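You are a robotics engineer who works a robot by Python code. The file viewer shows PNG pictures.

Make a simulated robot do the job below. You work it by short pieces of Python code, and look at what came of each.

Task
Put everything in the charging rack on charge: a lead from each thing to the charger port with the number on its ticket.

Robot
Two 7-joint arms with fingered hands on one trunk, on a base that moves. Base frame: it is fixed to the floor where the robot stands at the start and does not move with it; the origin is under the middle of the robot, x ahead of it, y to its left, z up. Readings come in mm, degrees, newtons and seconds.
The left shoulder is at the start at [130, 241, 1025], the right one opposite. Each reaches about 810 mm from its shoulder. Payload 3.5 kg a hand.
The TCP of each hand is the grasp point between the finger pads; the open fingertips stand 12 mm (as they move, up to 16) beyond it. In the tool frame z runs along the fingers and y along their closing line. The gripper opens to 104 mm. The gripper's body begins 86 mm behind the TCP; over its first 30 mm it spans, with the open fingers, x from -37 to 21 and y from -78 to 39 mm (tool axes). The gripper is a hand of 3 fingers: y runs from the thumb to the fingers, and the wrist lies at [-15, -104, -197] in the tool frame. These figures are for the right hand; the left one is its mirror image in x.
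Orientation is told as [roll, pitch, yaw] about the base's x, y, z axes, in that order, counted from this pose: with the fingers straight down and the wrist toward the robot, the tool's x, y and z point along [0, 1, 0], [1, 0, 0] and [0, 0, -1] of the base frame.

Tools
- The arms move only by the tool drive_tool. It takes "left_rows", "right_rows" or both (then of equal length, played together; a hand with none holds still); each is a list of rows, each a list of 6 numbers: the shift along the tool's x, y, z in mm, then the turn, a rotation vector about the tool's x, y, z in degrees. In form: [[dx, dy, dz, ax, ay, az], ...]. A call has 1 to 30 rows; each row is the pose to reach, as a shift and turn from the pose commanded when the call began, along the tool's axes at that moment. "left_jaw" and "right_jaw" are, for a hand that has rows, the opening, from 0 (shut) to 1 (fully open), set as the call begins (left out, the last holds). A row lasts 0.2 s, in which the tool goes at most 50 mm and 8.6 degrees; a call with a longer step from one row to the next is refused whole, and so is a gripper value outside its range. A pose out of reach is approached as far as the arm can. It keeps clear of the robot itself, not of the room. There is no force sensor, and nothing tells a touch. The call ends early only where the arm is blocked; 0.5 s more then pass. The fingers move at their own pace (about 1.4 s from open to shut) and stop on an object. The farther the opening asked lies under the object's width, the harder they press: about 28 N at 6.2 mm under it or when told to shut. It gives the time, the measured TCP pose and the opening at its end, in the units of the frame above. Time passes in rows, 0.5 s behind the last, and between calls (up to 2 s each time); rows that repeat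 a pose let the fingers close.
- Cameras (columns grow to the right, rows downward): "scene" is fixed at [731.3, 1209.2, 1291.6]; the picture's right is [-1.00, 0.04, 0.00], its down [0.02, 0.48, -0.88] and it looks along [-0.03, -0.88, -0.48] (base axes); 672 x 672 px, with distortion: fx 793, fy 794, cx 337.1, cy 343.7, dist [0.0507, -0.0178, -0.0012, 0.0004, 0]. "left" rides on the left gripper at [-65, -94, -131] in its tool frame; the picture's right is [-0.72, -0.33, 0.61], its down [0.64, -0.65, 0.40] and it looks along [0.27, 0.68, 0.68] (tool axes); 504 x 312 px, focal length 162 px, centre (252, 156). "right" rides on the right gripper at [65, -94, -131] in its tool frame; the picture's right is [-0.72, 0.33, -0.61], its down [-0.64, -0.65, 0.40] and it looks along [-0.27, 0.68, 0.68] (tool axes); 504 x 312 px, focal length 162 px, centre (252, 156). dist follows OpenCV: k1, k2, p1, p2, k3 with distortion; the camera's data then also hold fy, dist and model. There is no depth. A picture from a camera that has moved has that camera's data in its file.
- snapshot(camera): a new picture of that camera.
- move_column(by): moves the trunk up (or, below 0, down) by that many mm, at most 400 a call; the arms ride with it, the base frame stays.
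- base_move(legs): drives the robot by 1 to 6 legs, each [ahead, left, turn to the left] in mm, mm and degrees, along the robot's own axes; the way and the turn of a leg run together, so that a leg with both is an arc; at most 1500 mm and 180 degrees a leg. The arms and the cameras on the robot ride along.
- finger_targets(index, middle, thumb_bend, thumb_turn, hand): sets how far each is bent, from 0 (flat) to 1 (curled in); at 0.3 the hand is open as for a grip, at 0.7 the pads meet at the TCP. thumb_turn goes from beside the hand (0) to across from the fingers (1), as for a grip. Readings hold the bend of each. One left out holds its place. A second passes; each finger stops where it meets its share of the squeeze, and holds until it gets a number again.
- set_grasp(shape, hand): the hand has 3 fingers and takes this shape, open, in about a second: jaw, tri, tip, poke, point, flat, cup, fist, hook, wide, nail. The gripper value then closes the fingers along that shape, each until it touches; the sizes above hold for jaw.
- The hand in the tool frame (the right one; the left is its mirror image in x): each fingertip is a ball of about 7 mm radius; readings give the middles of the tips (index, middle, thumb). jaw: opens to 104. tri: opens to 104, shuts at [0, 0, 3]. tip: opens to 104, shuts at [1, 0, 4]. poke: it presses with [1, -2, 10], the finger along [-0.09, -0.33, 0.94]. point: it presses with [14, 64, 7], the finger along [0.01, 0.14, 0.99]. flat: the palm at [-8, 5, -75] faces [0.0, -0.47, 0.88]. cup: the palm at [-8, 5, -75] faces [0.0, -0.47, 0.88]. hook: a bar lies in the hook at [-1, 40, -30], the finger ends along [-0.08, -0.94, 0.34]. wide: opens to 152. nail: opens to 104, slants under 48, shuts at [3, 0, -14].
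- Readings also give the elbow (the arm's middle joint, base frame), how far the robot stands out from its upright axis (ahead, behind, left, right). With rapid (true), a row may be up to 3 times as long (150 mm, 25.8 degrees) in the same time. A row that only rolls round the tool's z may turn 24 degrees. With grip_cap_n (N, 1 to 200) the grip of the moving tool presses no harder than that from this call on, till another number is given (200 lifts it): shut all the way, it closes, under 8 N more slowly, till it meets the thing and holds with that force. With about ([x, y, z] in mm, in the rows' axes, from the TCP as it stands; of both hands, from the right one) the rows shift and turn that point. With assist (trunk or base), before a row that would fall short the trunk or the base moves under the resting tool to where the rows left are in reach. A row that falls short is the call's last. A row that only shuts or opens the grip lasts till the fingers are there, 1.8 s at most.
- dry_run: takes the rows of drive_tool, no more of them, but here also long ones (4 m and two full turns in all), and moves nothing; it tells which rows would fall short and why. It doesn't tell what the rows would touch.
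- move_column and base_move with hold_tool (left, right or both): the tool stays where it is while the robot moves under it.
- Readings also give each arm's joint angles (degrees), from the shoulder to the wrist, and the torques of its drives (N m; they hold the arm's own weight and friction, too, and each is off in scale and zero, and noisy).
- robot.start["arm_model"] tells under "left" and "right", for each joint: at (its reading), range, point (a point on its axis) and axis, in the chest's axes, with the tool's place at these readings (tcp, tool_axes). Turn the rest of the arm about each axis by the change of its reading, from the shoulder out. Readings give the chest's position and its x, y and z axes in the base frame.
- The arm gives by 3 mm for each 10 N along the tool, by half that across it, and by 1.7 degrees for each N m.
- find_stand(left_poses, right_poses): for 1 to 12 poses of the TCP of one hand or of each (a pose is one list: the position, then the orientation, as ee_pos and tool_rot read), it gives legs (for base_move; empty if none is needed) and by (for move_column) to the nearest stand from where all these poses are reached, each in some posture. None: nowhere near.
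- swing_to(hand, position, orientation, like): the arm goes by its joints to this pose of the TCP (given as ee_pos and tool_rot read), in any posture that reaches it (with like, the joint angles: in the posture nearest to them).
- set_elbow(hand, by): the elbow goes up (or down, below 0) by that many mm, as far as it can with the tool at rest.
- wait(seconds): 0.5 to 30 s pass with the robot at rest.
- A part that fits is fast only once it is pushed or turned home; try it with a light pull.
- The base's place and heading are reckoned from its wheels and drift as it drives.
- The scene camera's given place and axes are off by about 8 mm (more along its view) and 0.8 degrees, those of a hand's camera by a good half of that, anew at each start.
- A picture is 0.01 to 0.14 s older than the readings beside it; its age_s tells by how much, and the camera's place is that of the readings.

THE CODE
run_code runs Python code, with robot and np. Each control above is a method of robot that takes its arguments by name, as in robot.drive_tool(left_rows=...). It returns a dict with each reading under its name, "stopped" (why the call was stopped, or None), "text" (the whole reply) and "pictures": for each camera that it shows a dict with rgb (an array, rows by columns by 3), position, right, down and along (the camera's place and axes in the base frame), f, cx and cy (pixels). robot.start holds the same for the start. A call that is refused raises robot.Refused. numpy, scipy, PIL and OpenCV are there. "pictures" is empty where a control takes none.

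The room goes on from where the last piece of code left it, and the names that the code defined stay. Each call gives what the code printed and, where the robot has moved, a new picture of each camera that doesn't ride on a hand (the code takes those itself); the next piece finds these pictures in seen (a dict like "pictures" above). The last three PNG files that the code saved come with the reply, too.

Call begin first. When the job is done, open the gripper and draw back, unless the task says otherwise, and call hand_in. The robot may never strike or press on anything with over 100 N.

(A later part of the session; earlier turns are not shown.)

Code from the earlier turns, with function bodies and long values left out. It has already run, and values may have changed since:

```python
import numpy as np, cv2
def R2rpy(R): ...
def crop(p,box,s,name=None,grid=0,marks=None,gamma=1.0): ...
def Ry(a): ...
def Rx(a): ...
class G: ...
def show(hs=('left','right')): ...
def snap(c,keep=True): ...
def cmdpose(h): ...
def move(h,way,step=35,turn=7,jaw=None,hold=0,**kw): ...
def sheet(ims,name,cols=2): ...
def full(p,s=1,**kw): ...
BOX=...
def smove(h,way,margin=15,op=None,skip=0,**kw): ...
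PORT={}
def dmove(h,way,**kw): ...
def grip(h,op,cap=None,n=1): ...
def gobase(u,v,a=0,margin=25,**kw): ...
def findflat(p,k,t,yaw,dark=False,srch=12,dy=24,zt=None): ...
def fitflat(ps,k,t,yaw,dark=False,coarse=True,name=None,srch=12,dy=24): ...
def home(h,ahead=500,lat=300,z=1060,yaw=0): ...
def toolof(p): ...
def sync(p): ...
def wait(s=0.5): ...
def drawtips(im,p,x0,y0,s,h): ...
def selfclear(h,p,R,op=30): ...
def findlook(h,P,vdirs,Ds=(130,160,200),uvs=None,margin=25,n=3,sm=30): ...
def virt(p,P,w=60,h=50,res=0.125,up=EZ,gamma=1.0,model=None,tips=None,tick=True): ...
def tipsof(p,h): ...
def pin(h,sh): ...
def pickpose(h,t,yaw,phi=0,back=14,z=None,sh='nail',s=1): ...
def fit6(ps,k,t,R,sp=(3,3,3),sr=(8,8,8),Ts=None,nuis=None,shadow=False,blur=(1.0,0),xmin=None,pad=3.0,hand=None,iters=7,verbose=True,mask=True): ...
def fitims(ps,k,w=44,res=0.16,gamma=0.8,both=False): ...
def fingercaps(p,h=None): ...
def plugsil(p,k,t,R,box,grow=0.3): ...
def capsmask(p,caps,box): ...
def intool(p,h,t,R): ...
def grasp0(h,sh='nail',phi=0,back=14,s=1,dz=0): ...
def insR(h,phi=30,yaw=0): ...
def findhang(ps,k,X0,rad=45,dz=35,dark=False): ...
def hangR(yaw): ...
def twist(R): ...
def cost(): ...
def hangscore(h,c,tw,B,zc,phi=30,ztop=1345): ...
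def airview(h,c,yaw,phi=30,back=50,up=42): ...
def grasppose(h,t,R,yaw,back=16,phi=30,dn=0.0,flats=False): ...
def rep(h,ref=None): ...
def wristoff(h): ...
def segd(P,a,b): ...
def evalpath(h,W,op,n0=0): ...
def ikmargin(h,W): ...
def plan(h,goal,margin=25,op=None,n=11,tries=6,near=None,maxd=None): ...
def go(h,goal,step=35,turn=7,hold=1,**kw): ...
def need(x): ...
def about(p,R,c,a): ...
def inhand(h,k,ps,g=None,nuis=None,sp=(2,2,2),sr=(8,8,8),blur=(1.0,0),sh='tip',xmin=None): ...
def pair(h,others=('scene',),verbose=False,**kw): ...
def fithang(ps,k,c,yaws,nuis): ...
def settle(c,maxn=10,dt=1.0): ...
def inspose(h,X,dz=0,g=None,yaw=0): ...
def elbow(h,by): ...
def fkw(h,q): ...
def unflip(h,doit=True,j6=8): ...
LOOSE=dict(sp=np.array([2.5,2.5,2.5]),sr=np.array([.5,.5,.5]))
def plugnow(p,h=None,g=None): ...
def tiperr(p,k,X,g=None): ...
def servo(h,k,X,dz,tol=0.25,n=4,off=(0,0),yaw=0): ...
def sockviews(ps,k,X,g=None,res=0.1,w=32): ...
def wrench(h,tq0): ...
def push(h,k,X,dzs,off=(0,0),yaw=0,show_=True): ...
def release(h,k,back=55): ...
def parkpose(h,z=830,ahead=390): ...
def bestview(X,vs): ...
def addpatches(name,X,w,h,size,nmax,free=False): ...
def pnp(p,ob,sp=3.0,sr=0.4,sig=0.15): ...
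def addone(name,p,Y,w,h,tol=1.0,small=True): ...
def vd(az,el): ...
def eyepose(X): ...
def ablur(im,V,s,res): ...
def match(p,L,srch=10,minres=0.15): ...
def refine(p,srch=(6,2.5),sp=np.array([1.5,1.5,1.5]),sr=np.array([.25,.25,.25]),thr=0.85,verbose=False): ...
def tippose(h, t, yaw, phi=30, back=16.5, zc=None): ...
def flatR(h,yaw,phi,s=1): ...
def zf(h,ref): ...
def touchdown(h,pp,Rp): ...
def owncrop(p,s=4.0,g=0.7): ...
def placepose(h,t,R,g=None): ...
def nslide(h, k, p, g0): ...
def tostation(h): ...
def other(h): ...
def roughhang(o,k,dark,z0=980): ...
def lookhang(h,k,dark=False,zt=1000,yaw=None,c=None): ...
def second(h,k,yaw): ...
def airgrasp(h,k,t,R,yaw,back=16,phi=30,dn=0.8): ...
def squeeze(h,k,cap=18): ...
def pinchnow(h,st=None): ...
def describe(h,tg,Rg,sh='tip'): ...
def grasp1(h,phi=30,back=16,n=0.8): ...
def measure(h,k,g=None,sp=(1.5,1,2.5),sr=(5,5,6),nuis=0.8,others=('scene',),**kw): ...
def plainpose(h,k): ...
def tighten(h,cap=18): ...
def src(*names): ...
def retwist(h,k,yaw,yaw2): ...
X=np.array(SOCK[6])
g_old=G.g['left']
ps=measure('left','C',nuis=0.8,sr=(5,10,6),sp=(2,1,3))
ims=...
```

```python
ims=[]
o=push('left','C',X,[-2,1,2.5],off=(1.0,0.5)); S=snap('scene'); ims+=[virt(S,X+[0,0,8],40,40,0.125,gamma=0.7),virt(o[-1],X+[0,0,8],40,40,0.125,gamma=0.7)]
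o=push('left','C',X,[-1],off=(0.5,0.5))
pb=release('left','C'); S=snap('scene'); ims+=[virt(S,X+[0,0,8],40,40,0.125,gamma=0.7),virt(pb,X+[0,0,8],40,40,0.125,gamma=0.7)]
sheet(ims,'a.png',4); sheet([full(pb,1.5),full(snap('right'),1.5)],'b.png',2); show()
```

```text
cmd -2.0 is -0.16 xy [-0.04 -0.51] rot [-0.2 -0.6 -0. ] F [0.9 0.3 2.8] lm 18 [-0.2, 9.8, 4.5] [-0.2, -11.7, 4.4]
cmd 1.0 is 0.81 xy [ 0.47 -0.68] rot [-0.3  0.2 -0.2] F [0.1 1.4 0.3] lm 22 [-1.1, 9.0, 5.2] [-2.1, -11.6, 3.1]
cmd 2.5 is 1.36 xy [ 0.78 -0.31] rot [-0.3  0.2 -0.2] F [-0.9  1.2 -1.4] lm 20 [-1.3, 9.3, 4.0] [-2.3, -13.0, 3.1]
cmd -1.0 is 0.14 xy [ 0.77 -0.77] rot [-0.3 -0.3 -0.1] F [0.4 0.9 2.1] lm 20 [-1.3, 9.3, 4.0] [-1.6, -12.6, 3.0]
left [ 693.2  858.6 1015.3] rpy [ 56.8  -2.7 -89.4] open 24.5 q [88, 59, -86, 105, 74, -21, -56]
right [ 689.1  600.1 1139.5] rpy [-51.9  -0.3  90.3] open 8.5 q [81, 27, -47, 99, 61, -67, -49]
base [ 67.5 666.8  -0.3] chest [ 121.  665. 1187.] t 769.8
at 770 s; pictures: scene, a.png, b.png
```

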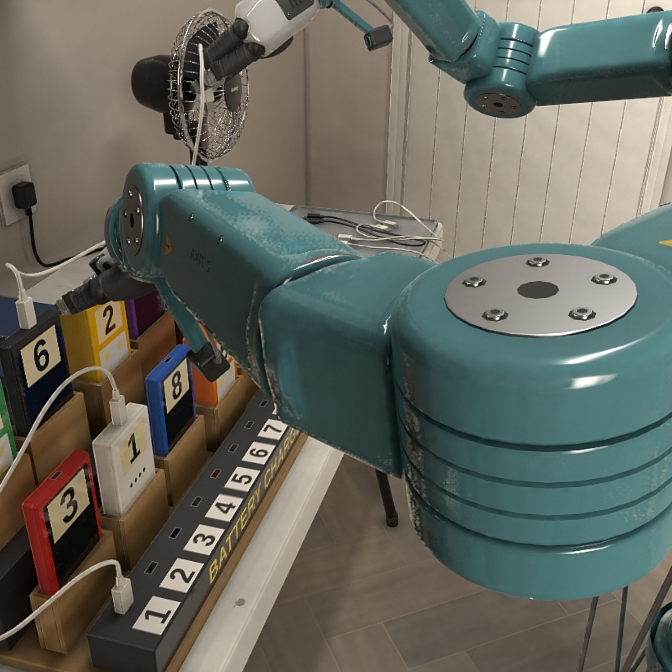

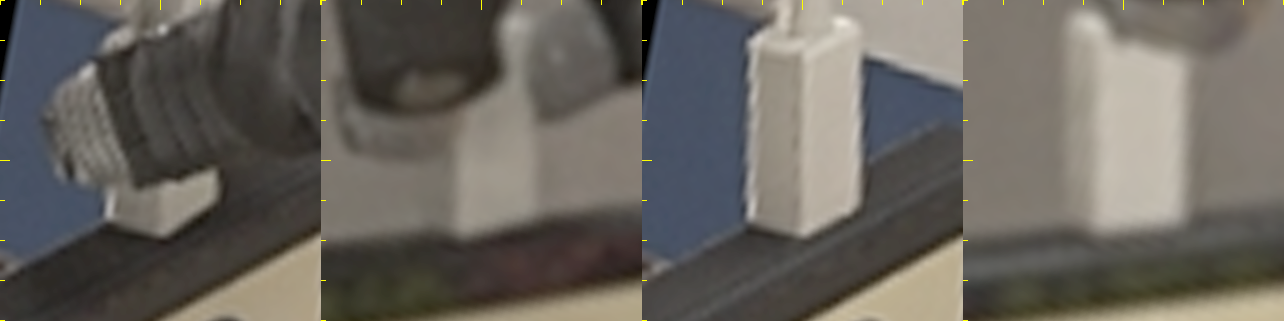

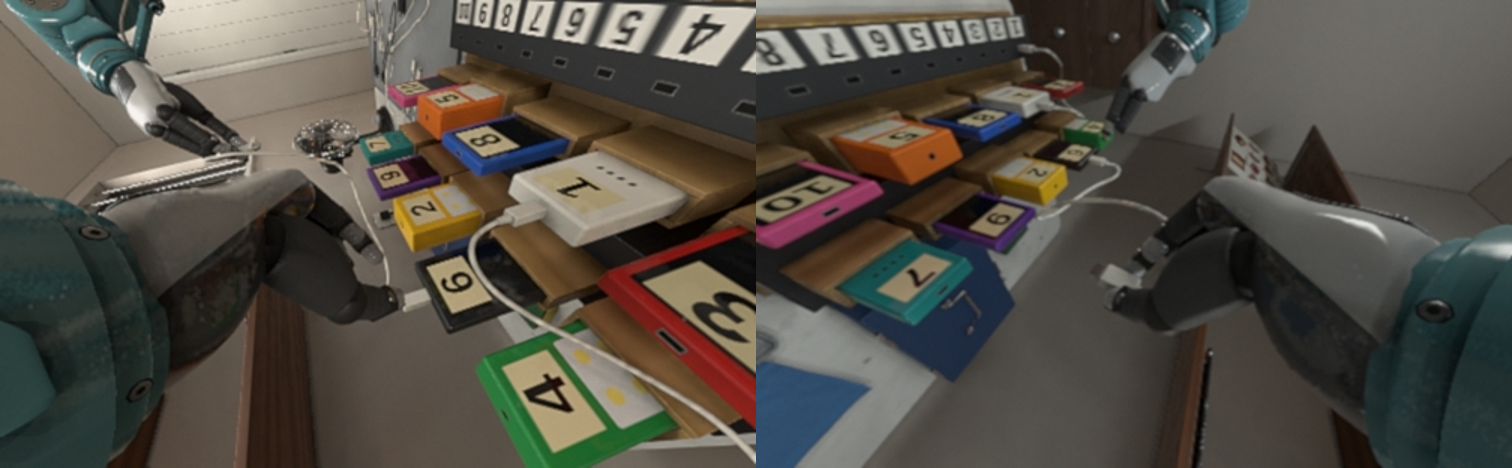

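```python
BOX['plug6']=((735,790,970),(770,880,1045))
XP=np.array(PORT[6]); print(G.eye[0],R2rpy(G.eye[1]),XP)
p,R=cmdpose('left'); need(smove('left',[(p+[-70,20,40],R)],margin=5)); grip('left',8,n=1)
pe,Re=eyepose(XP); need(go('left',(pe+[-20,150,110],Re),margin=20))
ims=[]
for P_ in [(700,590,1080),(700,600,1020)]:
    need(dmove('right',(np.array(P_,float),insR('right',36,0)),step=15,hold=2)); ims+=[full(snap('left'),1.3),full(snap('right'),1.3)]
sheet(ims,'a.png',2); show()
```

```text
[-178.95   26.51  -16.16] [-163.83   74.74  -82.97] [621.4  740.2  788.76]
left [425.9 919.3 879.2] rpy [-162.1   74.6  -81.4] open 5.8 q [60, 74, -93, 90, 158, -65, 51]
right [ 699.8  599.8 1017.7] rpy [-53.6   0.   89.8] open 8.5 q [66, 29, -52, 100, 50, -53, -52]
base [ 67.6 666.8  -0.3] chest [ 122.  666. 1183.] t 783.6
at 784 s; pictures: scene, a.png
```

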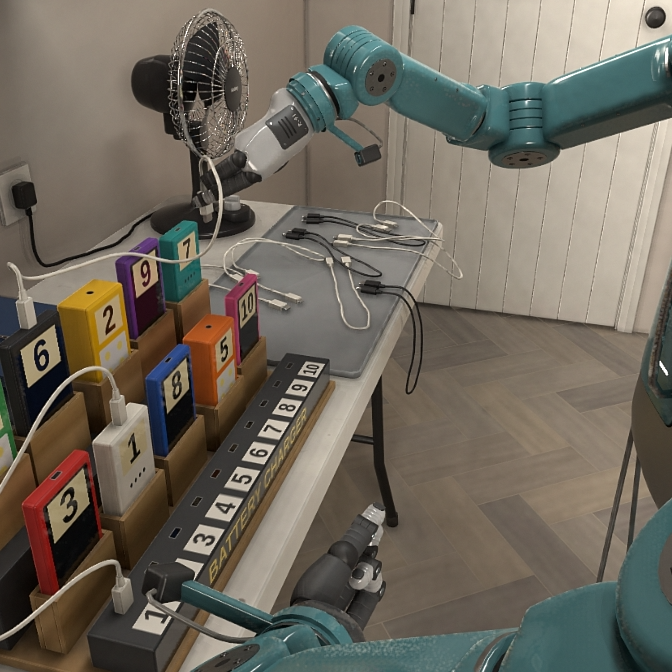

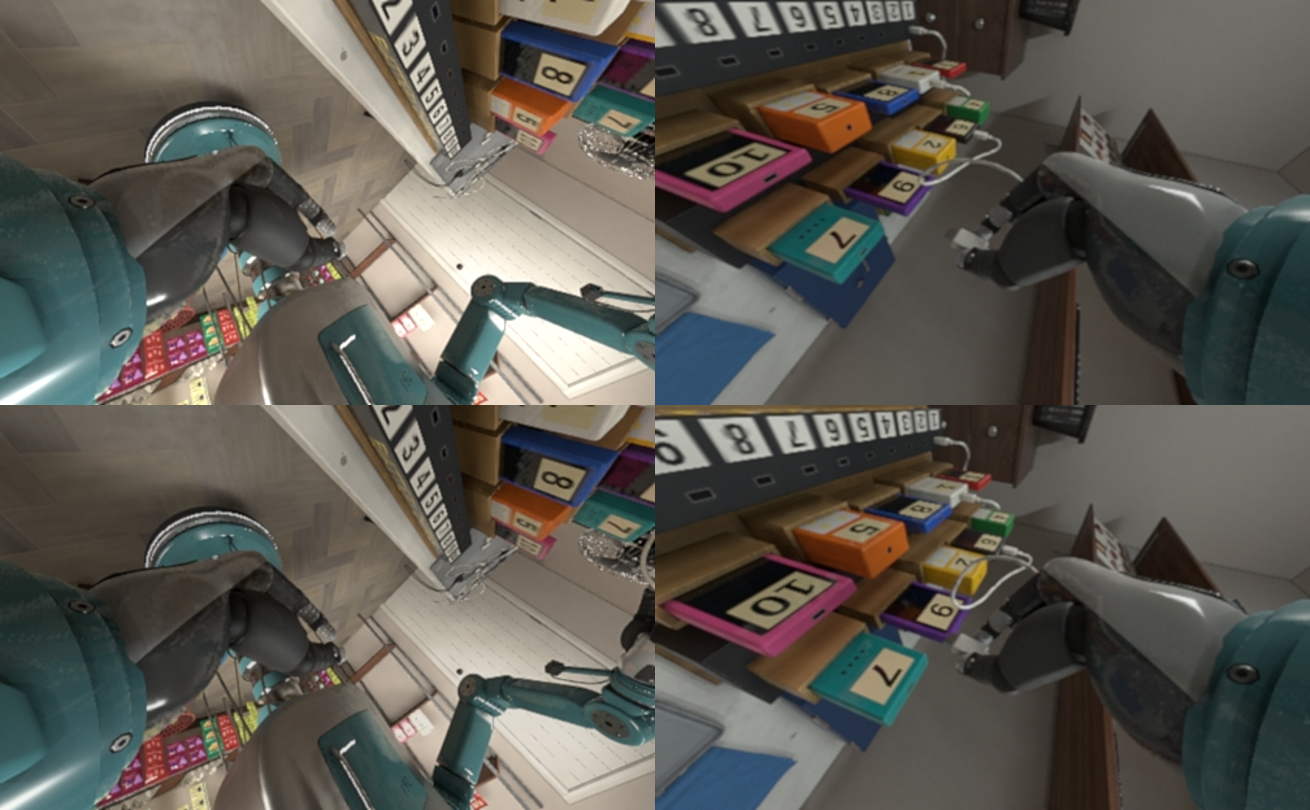

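```python
ims=[]
for P_ in [(660,610,1000),(655,680,985),(625,725,950)]:
    need(dmove('right',(np.array(P_,float),insR('right',33,0)),step=12,hold=2,margin=10)); ims+=[crop(snap('scene'),(0,150,400,600),1.1),full(snap('right'),1.0)]
sheet(ims[0::2]+ims[1::2],'a.png',3); show(('right',))
```

```text
right [625.2 723.8 947.3] rpy [-57.    0.2  89.7] open 8.5 q [53, 14, -60, 106, 17, -56, -36]
base [ 67.6 666.8  -0.3] chest [ 122.  666. 1183.] t 788.4
at 789 s; pictures: scene, a.png
```

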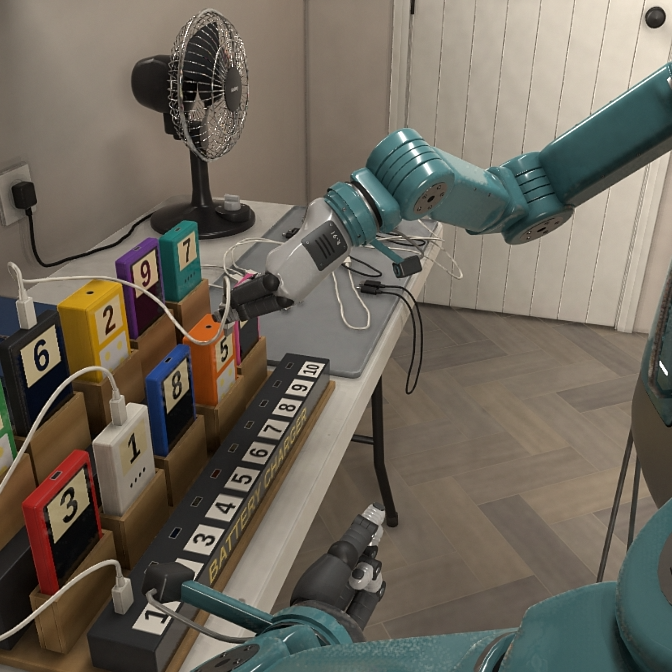

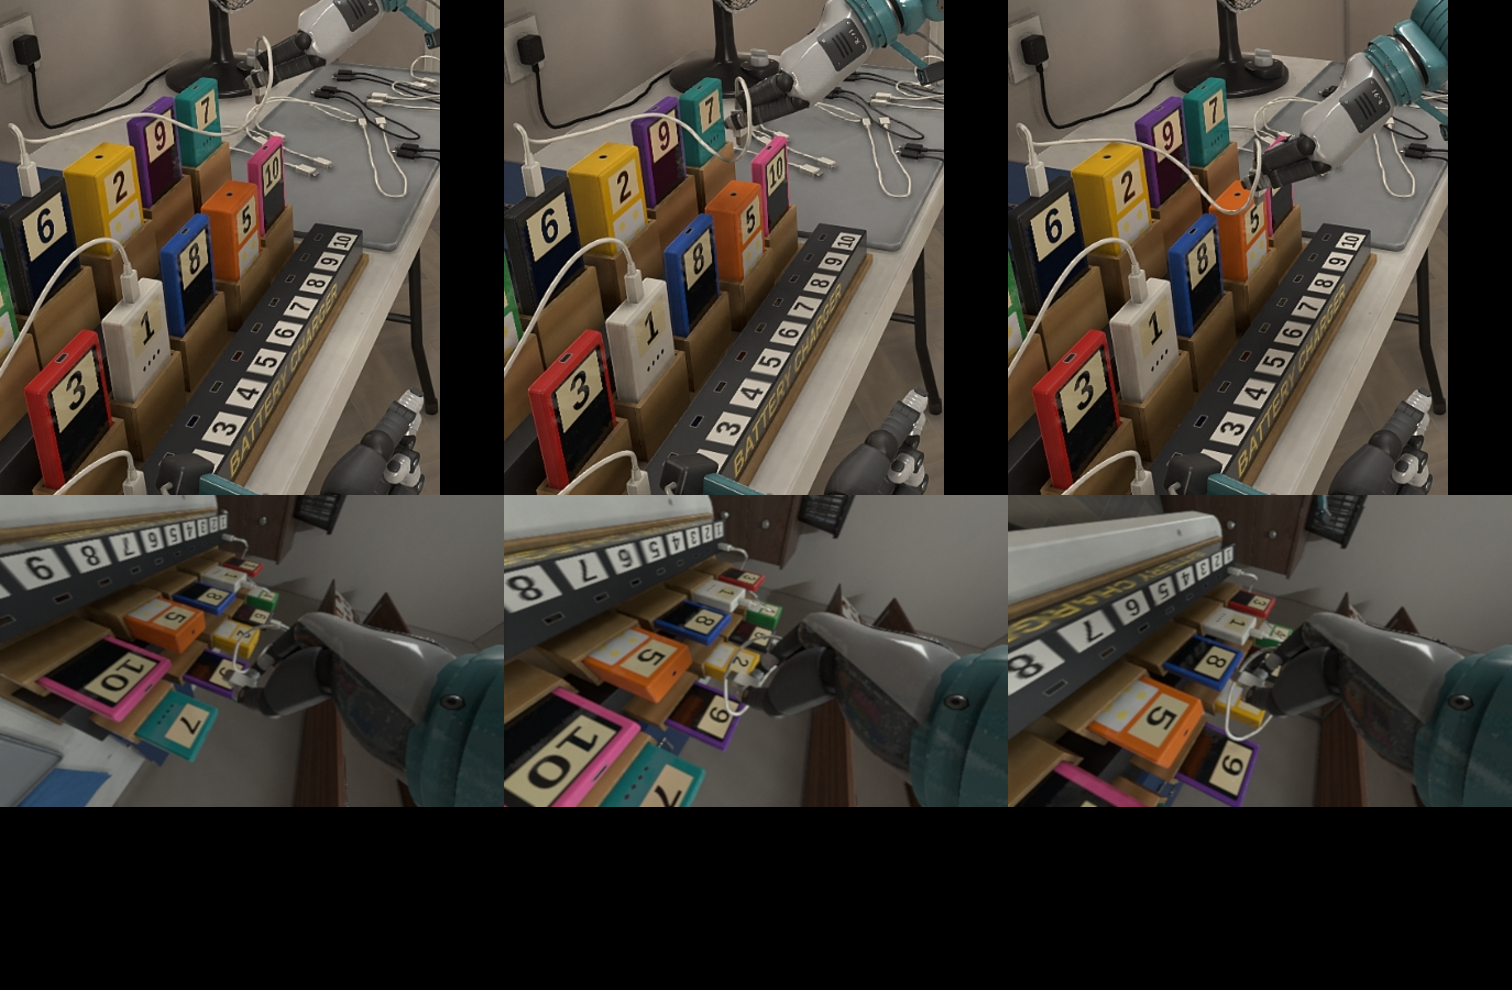

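```python
S=snap('scene'); Rp=snap('right'); Lp=snap('left')
sheet([crop(S,(90,220,310,420),3.2,gamma=0.8),crop(Rp,(150,90,330,270),3.55,gamma=0.7)],'a.png',2); full(Lp,2).save('b.png')
```

```text
at 789 s; pictures: a.png, b.png
```

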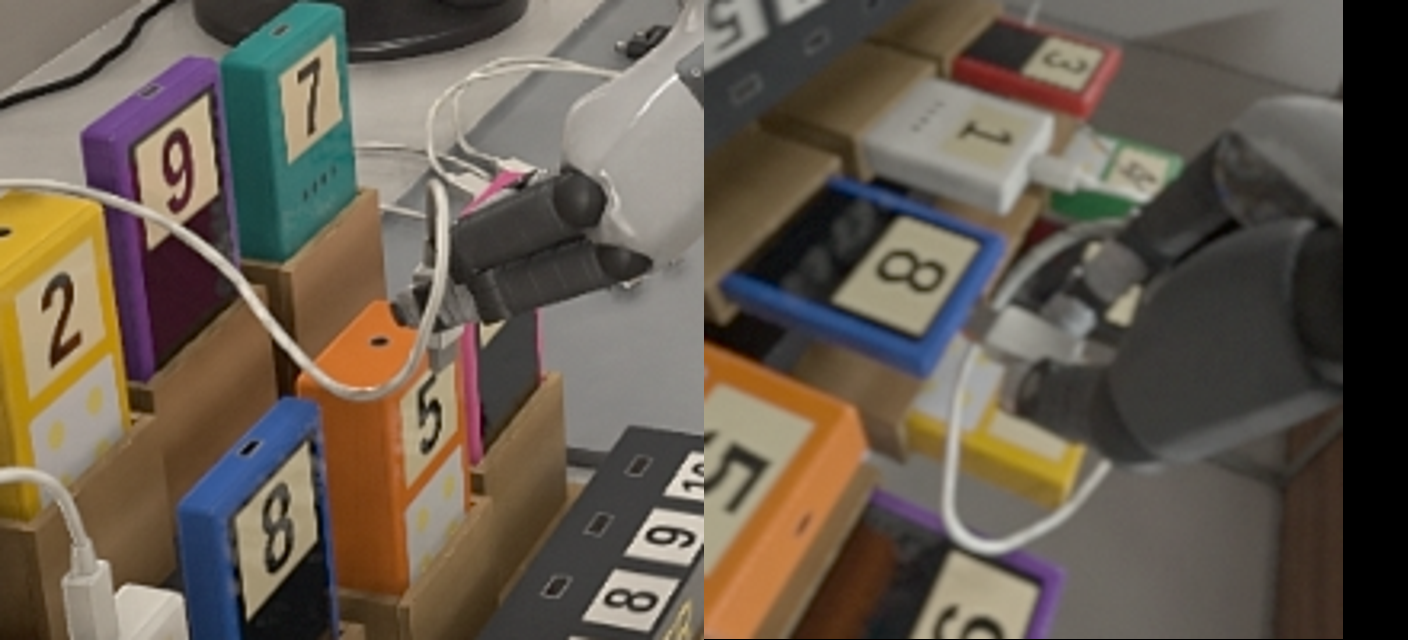

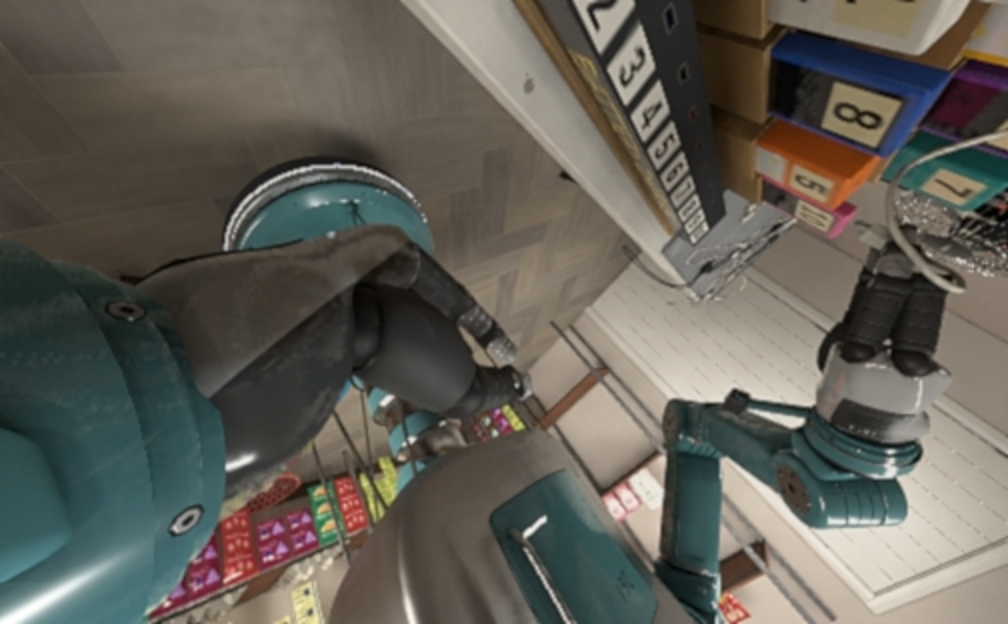

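```python
ims=[];i2=[]
for P_ in [(620,665,950),(612,660,900),(610,665,860)]:
    need(dmove('right',(np.array(P_,float),insR('right',31,0)),step=10,hold=2,margin=8)); ims+=[crop(snap('scene'),(40,200,340,500),1.68)]; i2+=[crop(snap('right'),(40,30,340,310),1.68,gamma=0.8)]
sheet(ims+i2,'a.png',3); show(('right',))
```

```text
right [611.  663.2 858.1] rpy [-59.2   0.1  89.9] open 8.5 q [40, 24, -60, 106, 9, -40, -37]
base [ 67.6 666.8  -0.3] chest [ 122.  666. 1183.] t 793.6
at 794 s; pictures: scene, a.png
```

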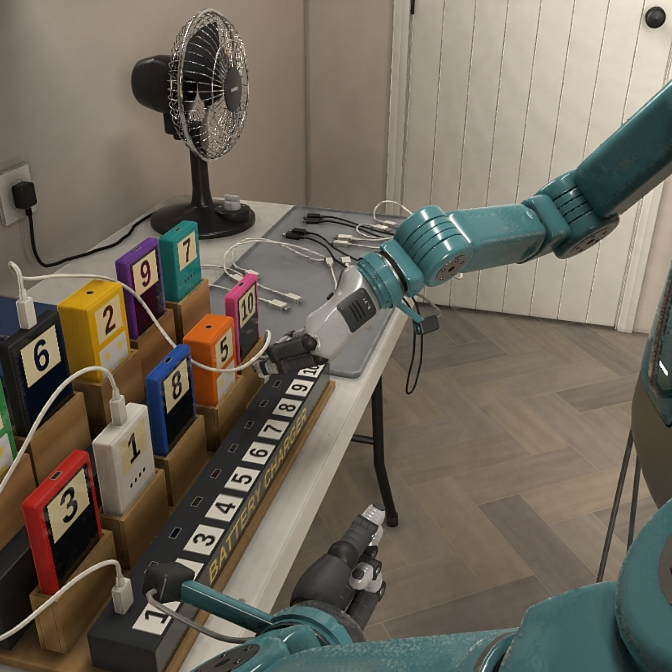

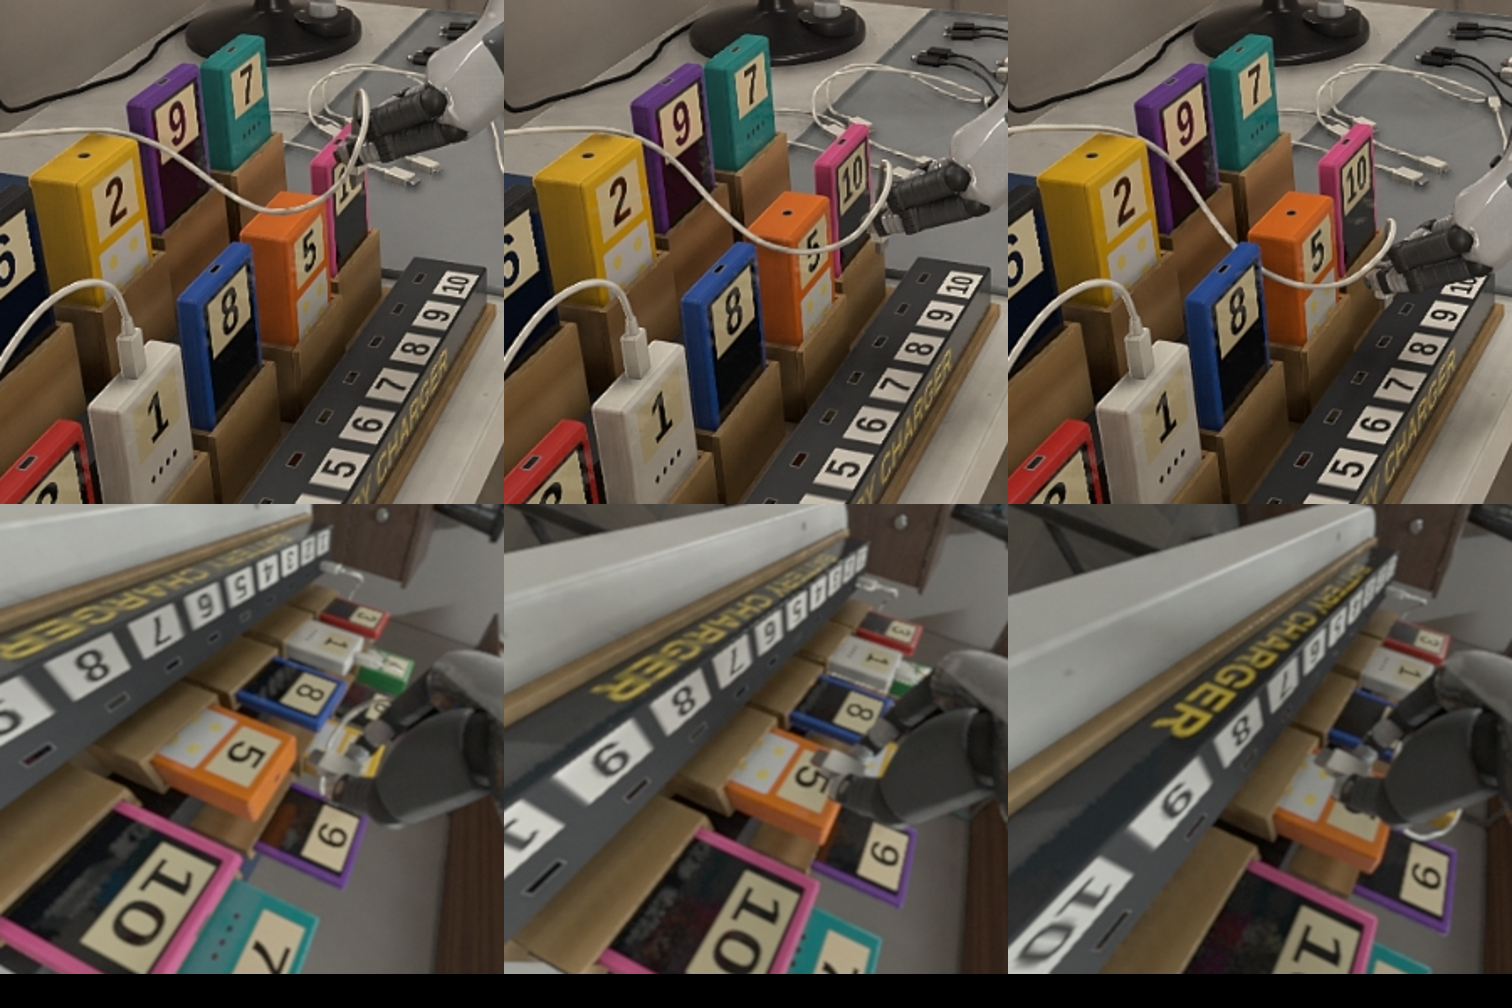

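```python
need(dmove('right',inspose('right',XP,40),step=10,hold=1,margin=5))
pe,Re=eyepose(XP); need(go('left',(pe+[-20,130,40],Re),margin=15)); need(dmove('left',(pe,Re),step=20,hold=1,margin=10))
need(move('right',inspose('right',XP,24),step=8,hold=2))
G.ims=[]; ps=measure('right','A',others=('left',),nuis=0.4,verbose=True,**LOOSE); rep('right'); print(tiperr(ps[0],'A',XP))
sheet(G.ims+sockviews(ps,'A',XP+[0,0,6],res=0.2,w=44),'a.png',4); sheet([full(p,1.3) for p in ps],'b.png',2); show()
```

```text
right dx [ 1.24  0.46 -1.57  0.18 -0.11  0.17] lm 16/22 med 0.24
left dx [ 1.8   0.75 -1.35 -0.02  0.04  0.22] lm 4/5 med 0.12
fit A dx [-2.1 -0.3  0.4  0.1  0.  -0.2 -0.2 -0.1] sd [0.33 0.49 0.44 0.48 0.48 0.48] [0.057, 0.065]
right pinch(back,w,n) [16.5  0.9 -1.7] rot(tw,pitch,yaw) [ 0.4 -1.   2. ] tip [22.3 -1.3 14.5]
right  op 8.5 [0.9, 10.7, 4.2] [1.7, -14.0, 3.3]
(array([ 0.43,  0.57, 15.97]), array([ 0.08,  0.12, -0.16]))
left [443.4 768.  770.2] rpy [-162.4   74.6  -81.8] open 5.8 q [40, 46, -74, 78, 141, -52, 58]
right [620.4 738.7 833.4] rpy [-60.8  -1.8  90.1] open 8.5 q [38, 10, -61, 91, -1, -34, -36]
base [ 67.6 666.8  -0.3] chest [ 121.  665. 1186.] t 800.9
at 801 s; pictures: scene, a.png, b.png
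```

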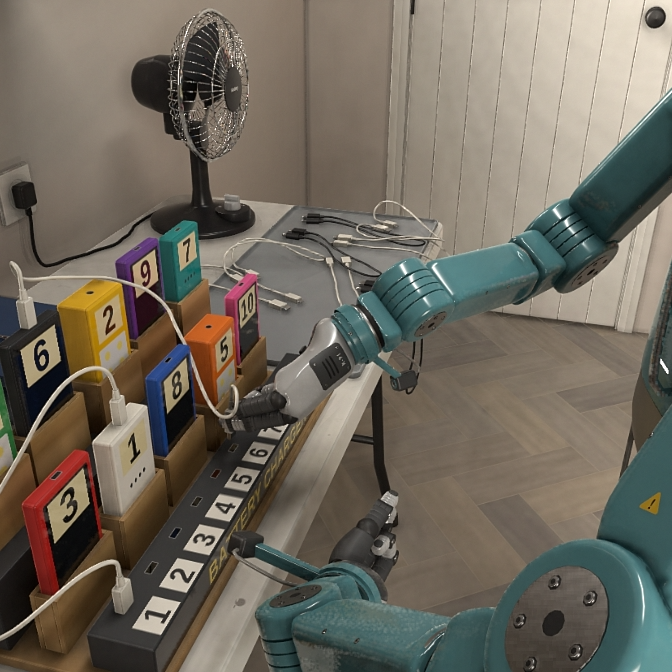

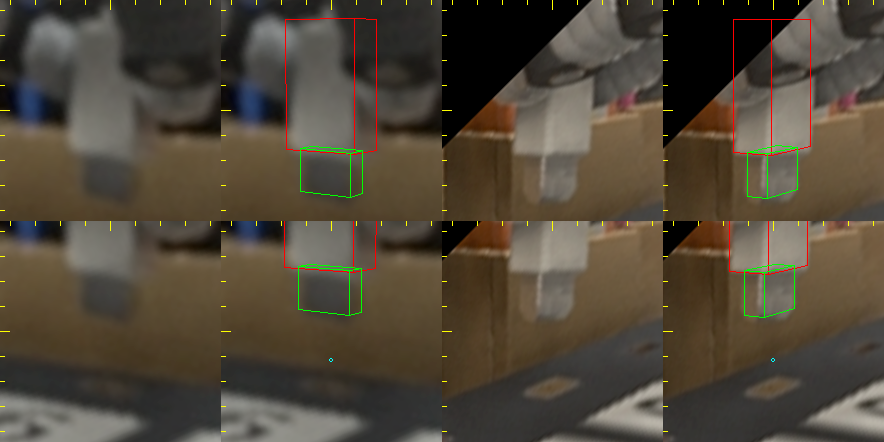

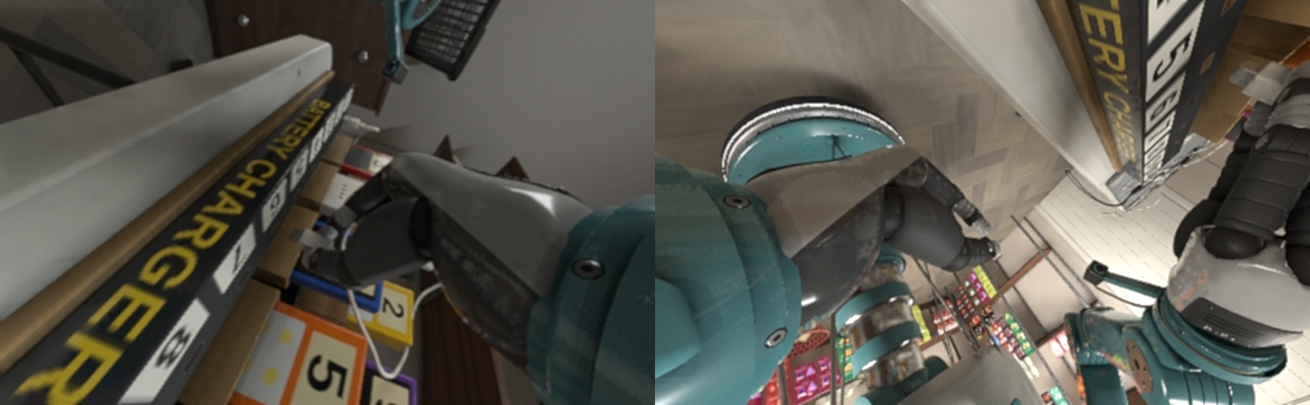

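```python
s='''
def portfit(k='A',h='right',X=None):
    ps=pair(h,(other(h),),**LOOSE)
    G.g[h]=inhand(h,k,ps,None,nuis=[0,0.4],sp=(1.5,1,2.5),sr=(5,5,6),blur=(1.5,0.7,0)); G.ims=fitims(ps,k,both=True,res=0.2)
    if X is not None: print('err',*[x.round(2) for x in tiperr(ps[0],k,X)])
    return ps
def ew(ps,X,w=40,res=0.125,dz=8): return [virt(p,X+[0,0,dz],w,w,res,gamma=0.7) for p in ps]
'''
open('lib42.py','w').write(s); exec(s)
ps=portfit(X=XP); i1=G.ims
servo('right','A',XP,17); servo('right','A',XP,11)
ps=pair('right',('left',),**LOOSE); print(tiperr(ps[0],'A',XP))
sheet([i.resize((320,320)) for i in i1]+sockviews(ps,'A',XP,res=0.1,w=32),'a.png',4)
```

```text
fit A dx [ 0.2 -0.2 -0.   1.9 -0.9 -3.5 -0.1 -0. ] sd [0.35 0.5  0.47 1.79 2.12 1.84] [0.06, 0.055]
right pinch(back,w,n) [16.8  0.  -1.4] rot(tw,pitch,yaw) [ 2.3 -1.8 -1.4] tip [22.6 -0.7 14.5]
err [ 0.36  1.29 15.74] [ 3.58  0.95 -2.01]
servo err [-0.71 -0.53 -0.3 ] [0.3 0.3 0. ] lm 15 it 4
servo err [-0.4  -0.19  0.5 ] [ 0.4 -0.1  0.1] lm 15 it 4
(array([-0.41, -0.2 ,  2.79]), array([ 0.41, -0.11,  0.06]))
at 806 s; pictures: scene, a.png
```

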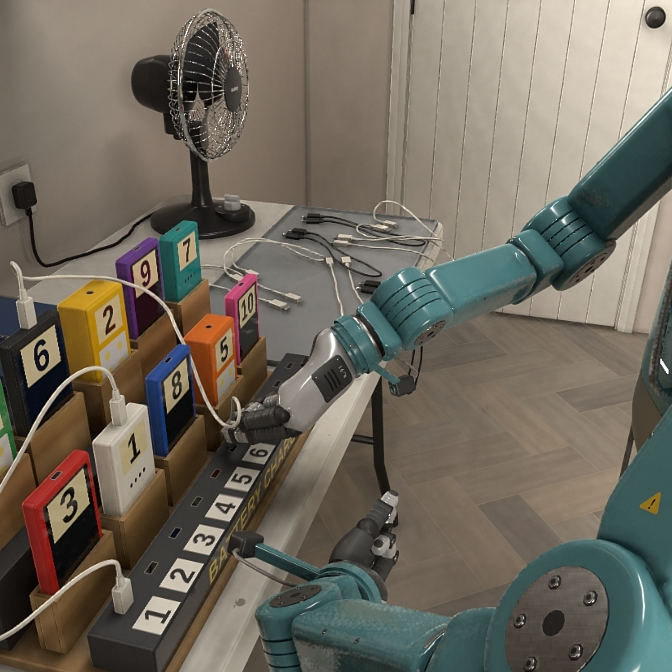

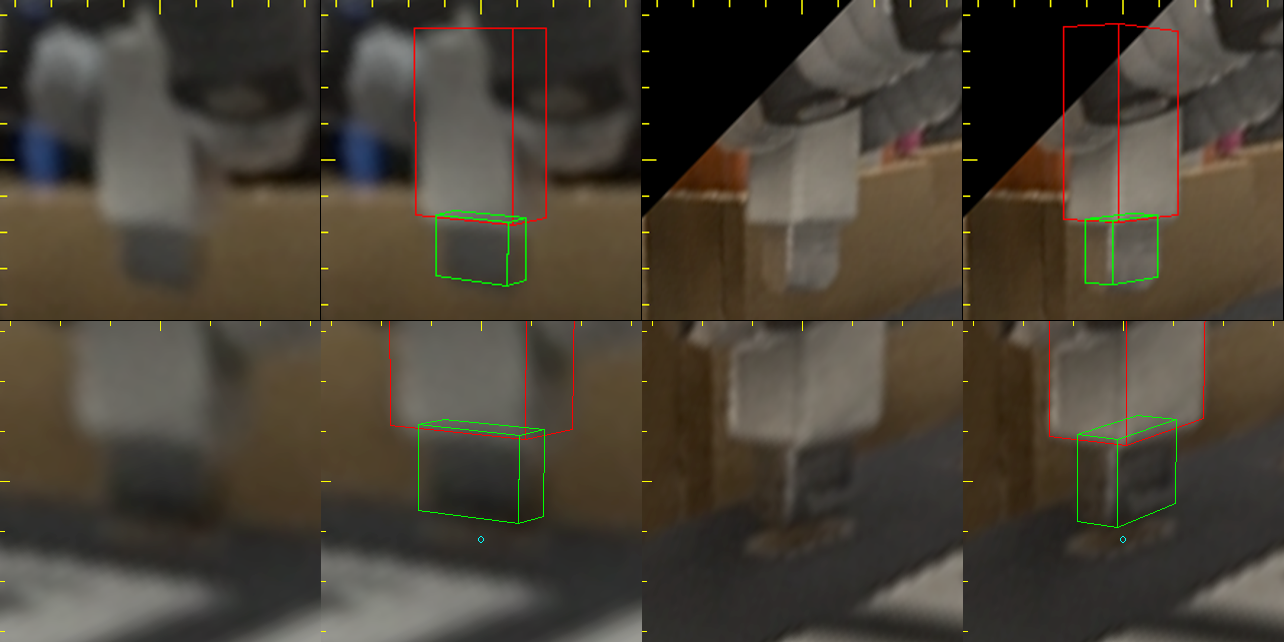

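```python
G.tq0=np.array(G.st['right_joint torques']); ims=[]
for dzs in ([8,5.5],[3,0.5],[-2,-4],[-6]):
    o=push('right','A',XP,dzs,off=(0.3,0.2)); Lp=snap('left'); refine(Lp,**LOOSE); ims+=ew([o[-1],Lp],XP)
sheet(ims,'a.png',4)
```

```text
cmd 8.0 is 8.76 xy [0.12 1.11] rot [-0.  -0.4  0.1] F [-1.4 -1.3  2.8] lm 14 [0.9, 10.7, 4.2] [1.7, -14.0, 3.3]
cmd 5.5 is 6.67 xy [-0.21  1.43] rot [ 0.  -0.1 -0.3] F [0.5 0.6 3.4] lm 14 [0.9, 10.7, 4.2] [1.8, -13.0, 3.3]
cmd 3.0 is 5.16 xy [0.08 1.62] rot [ 0.  -0.2 -0.3] F [-1.8 -0.8  6.6] lm 14 [0.9, 10.7, 4.2] [-0.3, -13.4, 2.8]
cmd 0.5 is 3.85 xy [0.05 2.43] rot [ 0.1 -0.3 -0.2] F [-1.4  0.   8.2] lm 14 [0.9, 10.7, 4.2] [-0.2, -12.8, 3.1]
cmd -2.0 is 2.66 xy [0.24 2.76] rot [ 0.2 -0.4 -0.2] F [0.2 1.8 8.8] lm 14 [0.9, 10.7, 4.2] [-1.8, -13.3, 3.7]
cmd -4.0 is 1.59 xy [-0.58  3.52] rot [ 0.3 -0.5 -0.2] F [-0.7  2.3 10.5] lm 15 [0.8, 12.6, 3.7] [-2.7, -12.5, 2.6]
cmd -6.0 is -0.94 xy [-0.18  2.53] rot [ 0.3 -0.4 -0.2] F [0.9 2.4 8.7] lm 15 [-0.8, 12.1, 4.1] [-3.7, -11.7, 1.8]
at 812 s; pictures: scene, a.png
```

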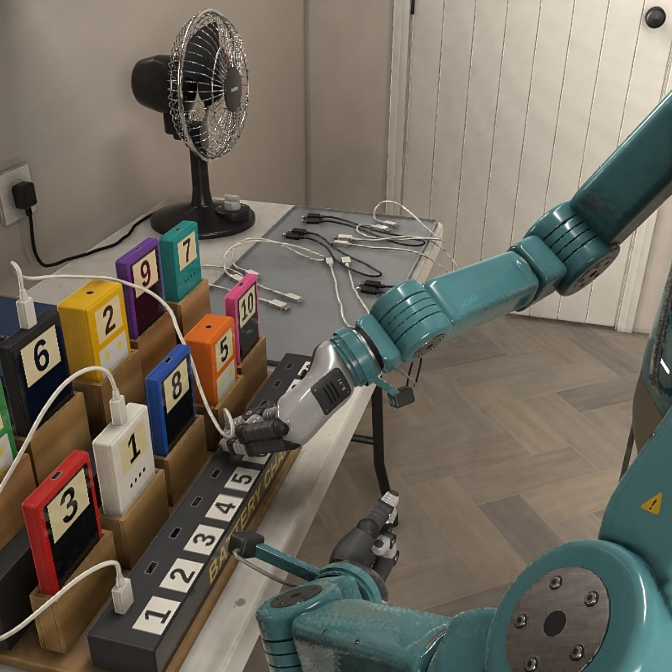

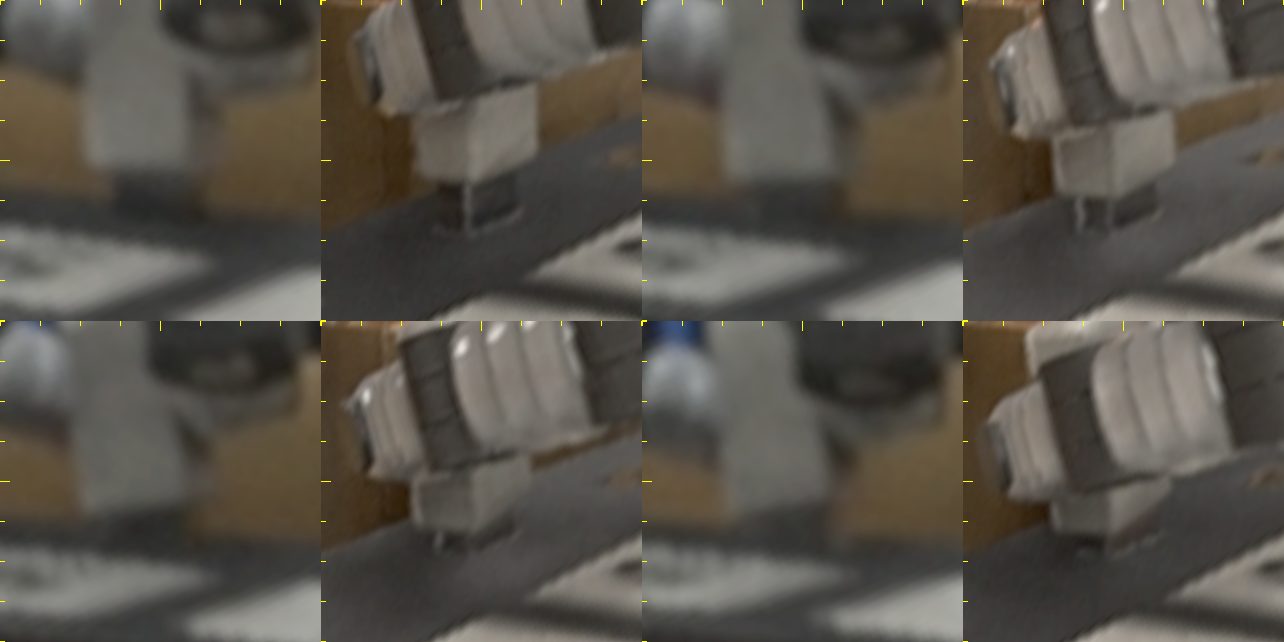

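```python
ims=[]
for dzs,off in (([-1],(0.3,-1.5)),([-1],(0.3,-3.0))):
    o=push('right','A',XP,dzs,off=off); Lp=snap('left'); refine(Lp,**LOOSE); ims+=ew([o[-1],Lp],XP,dz=12)
sheet(ims,'a.png',4)
```

```text
cmd -1.0 is 1.42 xy [-0.19  1.27] rot [-0.  -0.1 -0.3] F [-0.2  0.7  3.6] lm 15 [-0.8, 12.1, 4.1] [0.8, -12.6, 3.7]
cmd -1.0 is 0.76 xy [-0.19  2.35] rot [ 0.1 -0.1 -0.2] F [1.6 4.5 2.1] lm 15 [0.1, 12.7, 4.5] [-1.0, -12.1, 2.9]
at 813 s; pictures: scene, a.png
```

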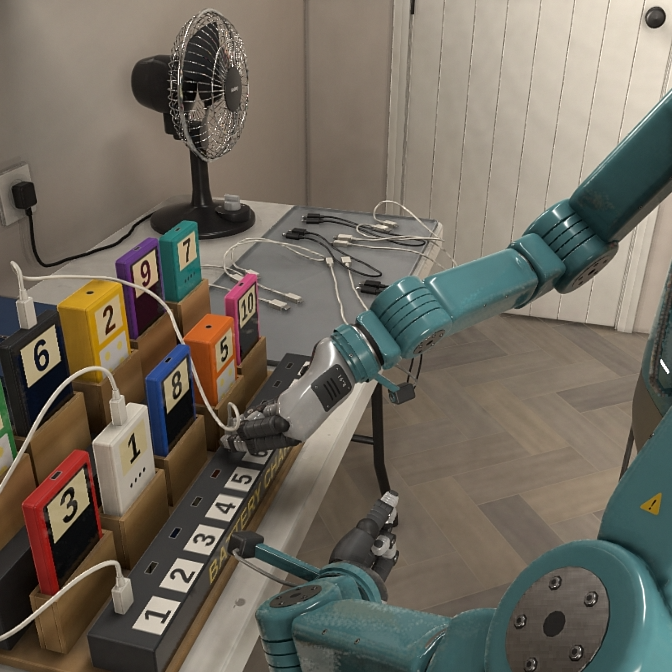

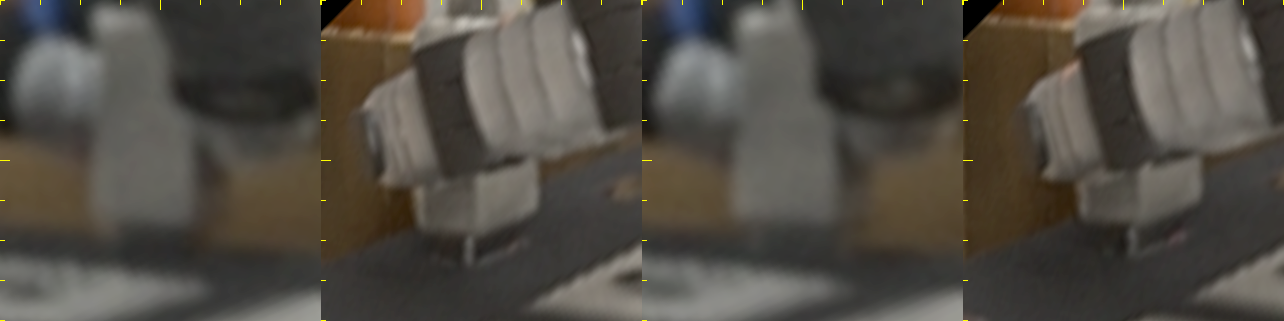

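```python
ims=[]
for dzs,off in (([-4],(0.3,-2.3)),([-6.5],(0.3,-2.8)),([-8.5],(0.3,-3.2))):
    o=push('right','A',XP,dzs,off=off); Lp=snap('left'); refine(Lp,**LOOSE); ims+=ew([o[-1],Lp],XP,dz=12)
sheet(ims,'a.png',4)
```

```text
cmd -4.0 is -0.06 xy [-0.01  2.45] rot [ 0.2 -0.2 -0.2] F [-0.5  1.7  6. ] lm 14 [-0.1, 12.3, 4.5] [-2.5, -11.7, 2.3]
cmd -6.5 is -0.74 xy [-0.08  3.36] rot [ 0.3 -0.3 -0.2] F [-1.9  0.8  8.8] lm 15 [0.2, 13.0, 5.4] [-3.0, -12.2, 2.2]
cmd -8.5 is -2.06 xy [0.03 4.09] rot [ 0.3 -0.4 -0.2] F [-0.8  1.8  9.7] lm 15 [0.2, 13.0, 5.4] [-3.0, -12.2, 2.2]
at 816 s; pictures: scene, a.png
```

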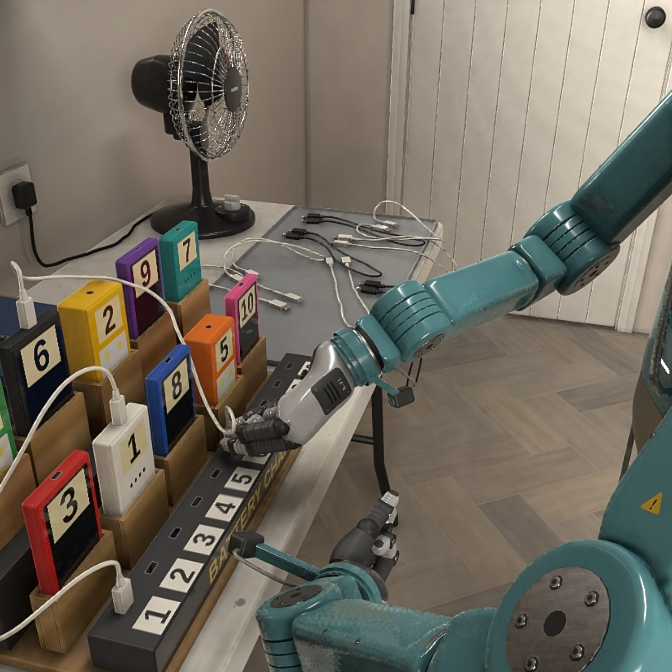

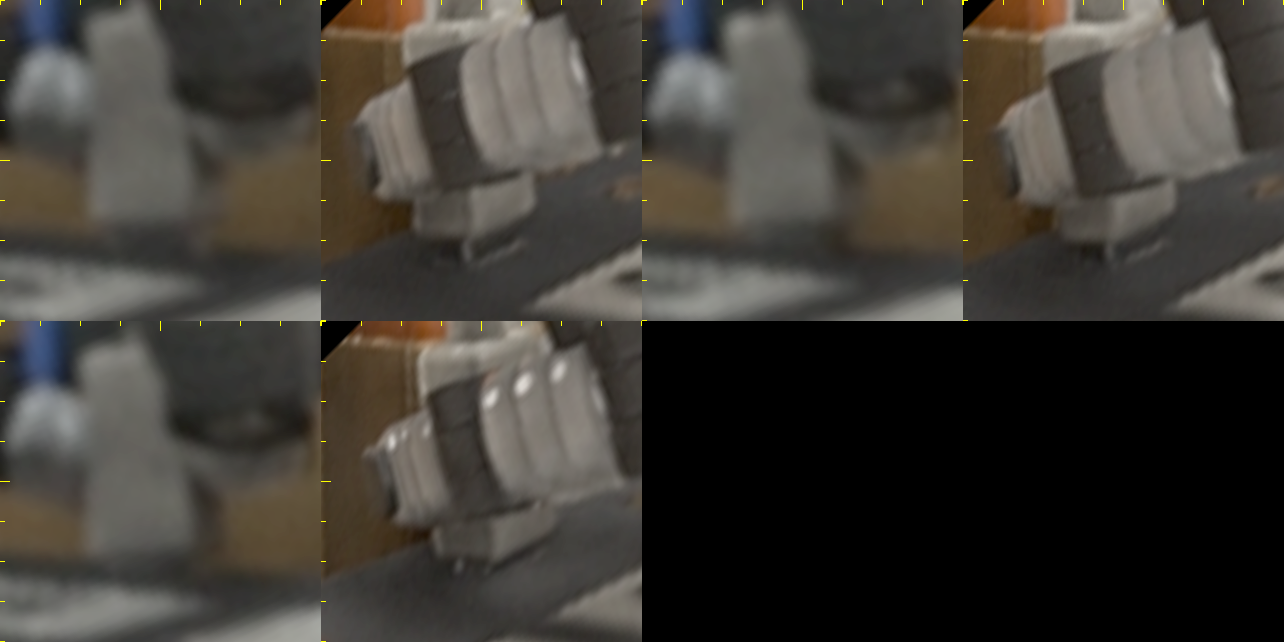

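```python
s='''
def push2(h,k,X,dzs,off=(0,0),roll=0,pitch=0,eye=None,ims=None):
    for dz in dzs:
        Xo=np.array(X,float)+[off[0],off[1],0]; p,R=inspose(h,Xo,dz); c=Xo+[0,0,dz+16]; A=Rx(roll)@Ry(pitch)
        move(h,(c+A@(p-c),A@R),step=1.5,turn=2,hold=1); P=snap(h); refine(P,**LOOSE); a,B=toolof(P); pp=a+B@pinchnow(h)-X
        print('cmd %.1f'%dz,'pinch',pp.round(1),'F',wrench(h,G.tq0).round(1),'lm',P.get('nlm'),G.st[h+'_fingertips'][0],G.st[h+'_fingertips'][2])
    if eye:
        E=snap(eye)
        if eye!='scene': refine(E,**LOOSE)
        ims+=ew([P,E],X,dz=12)
    return P
'''
open('lib43.py','w').write(s); exec(s)
ims=[]
push2('right','A',XP,[-3],off=(0.3,-1.5),eye='left',ims=ims)
grip('right',0,cap=27,n=4); rep('right')
push2('right','A',XP,[-3],off=(0.3,-2),roll=4,eye='left',ims=ims)
push2('right','A',XP,[-6],off=(0.3,-3.5),roll=5,eye='left',ims=ims)
push2('right','A',XP,[-9],off=(0.3,-5),roll=6,eye='left',ims=ims)
sheet(ims,'a.png',4)
```

```text
cmd -3.0 pinch [ 1.3  1.6 15.6] F [-1.3  0.   4.3] lm 15 [-0.6, 11.3, 5.0] [-1.7, -12.2, 3.2]
right  op 6.9 [0.9, 12.8, 5.0] [-0.9, -11.8, 2.8]
cmd -3.0 pinch [ 1.9  1.9 15.6] F [-0.7  1.   3.2] lm 13 [0.9, 12.8, 5.0] [-2.2, -12.0, 2.3]
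cmd -6.0 pinch [ 1.7  1.7 15.2] F [-0.6  0.6  9. ] lm 12 [0.9, 12.8, 5.0] [-1.7, -10.5, 1.6]
cmd -9.0 pinch [ 1.5  1.3 13.7] F [-0.3  1.4 10.6] lm 12 [0.8, 13.3, 5.4] [-1.7, -10.5, 1.6]
at 820 s; pictures: scene, a.png
```

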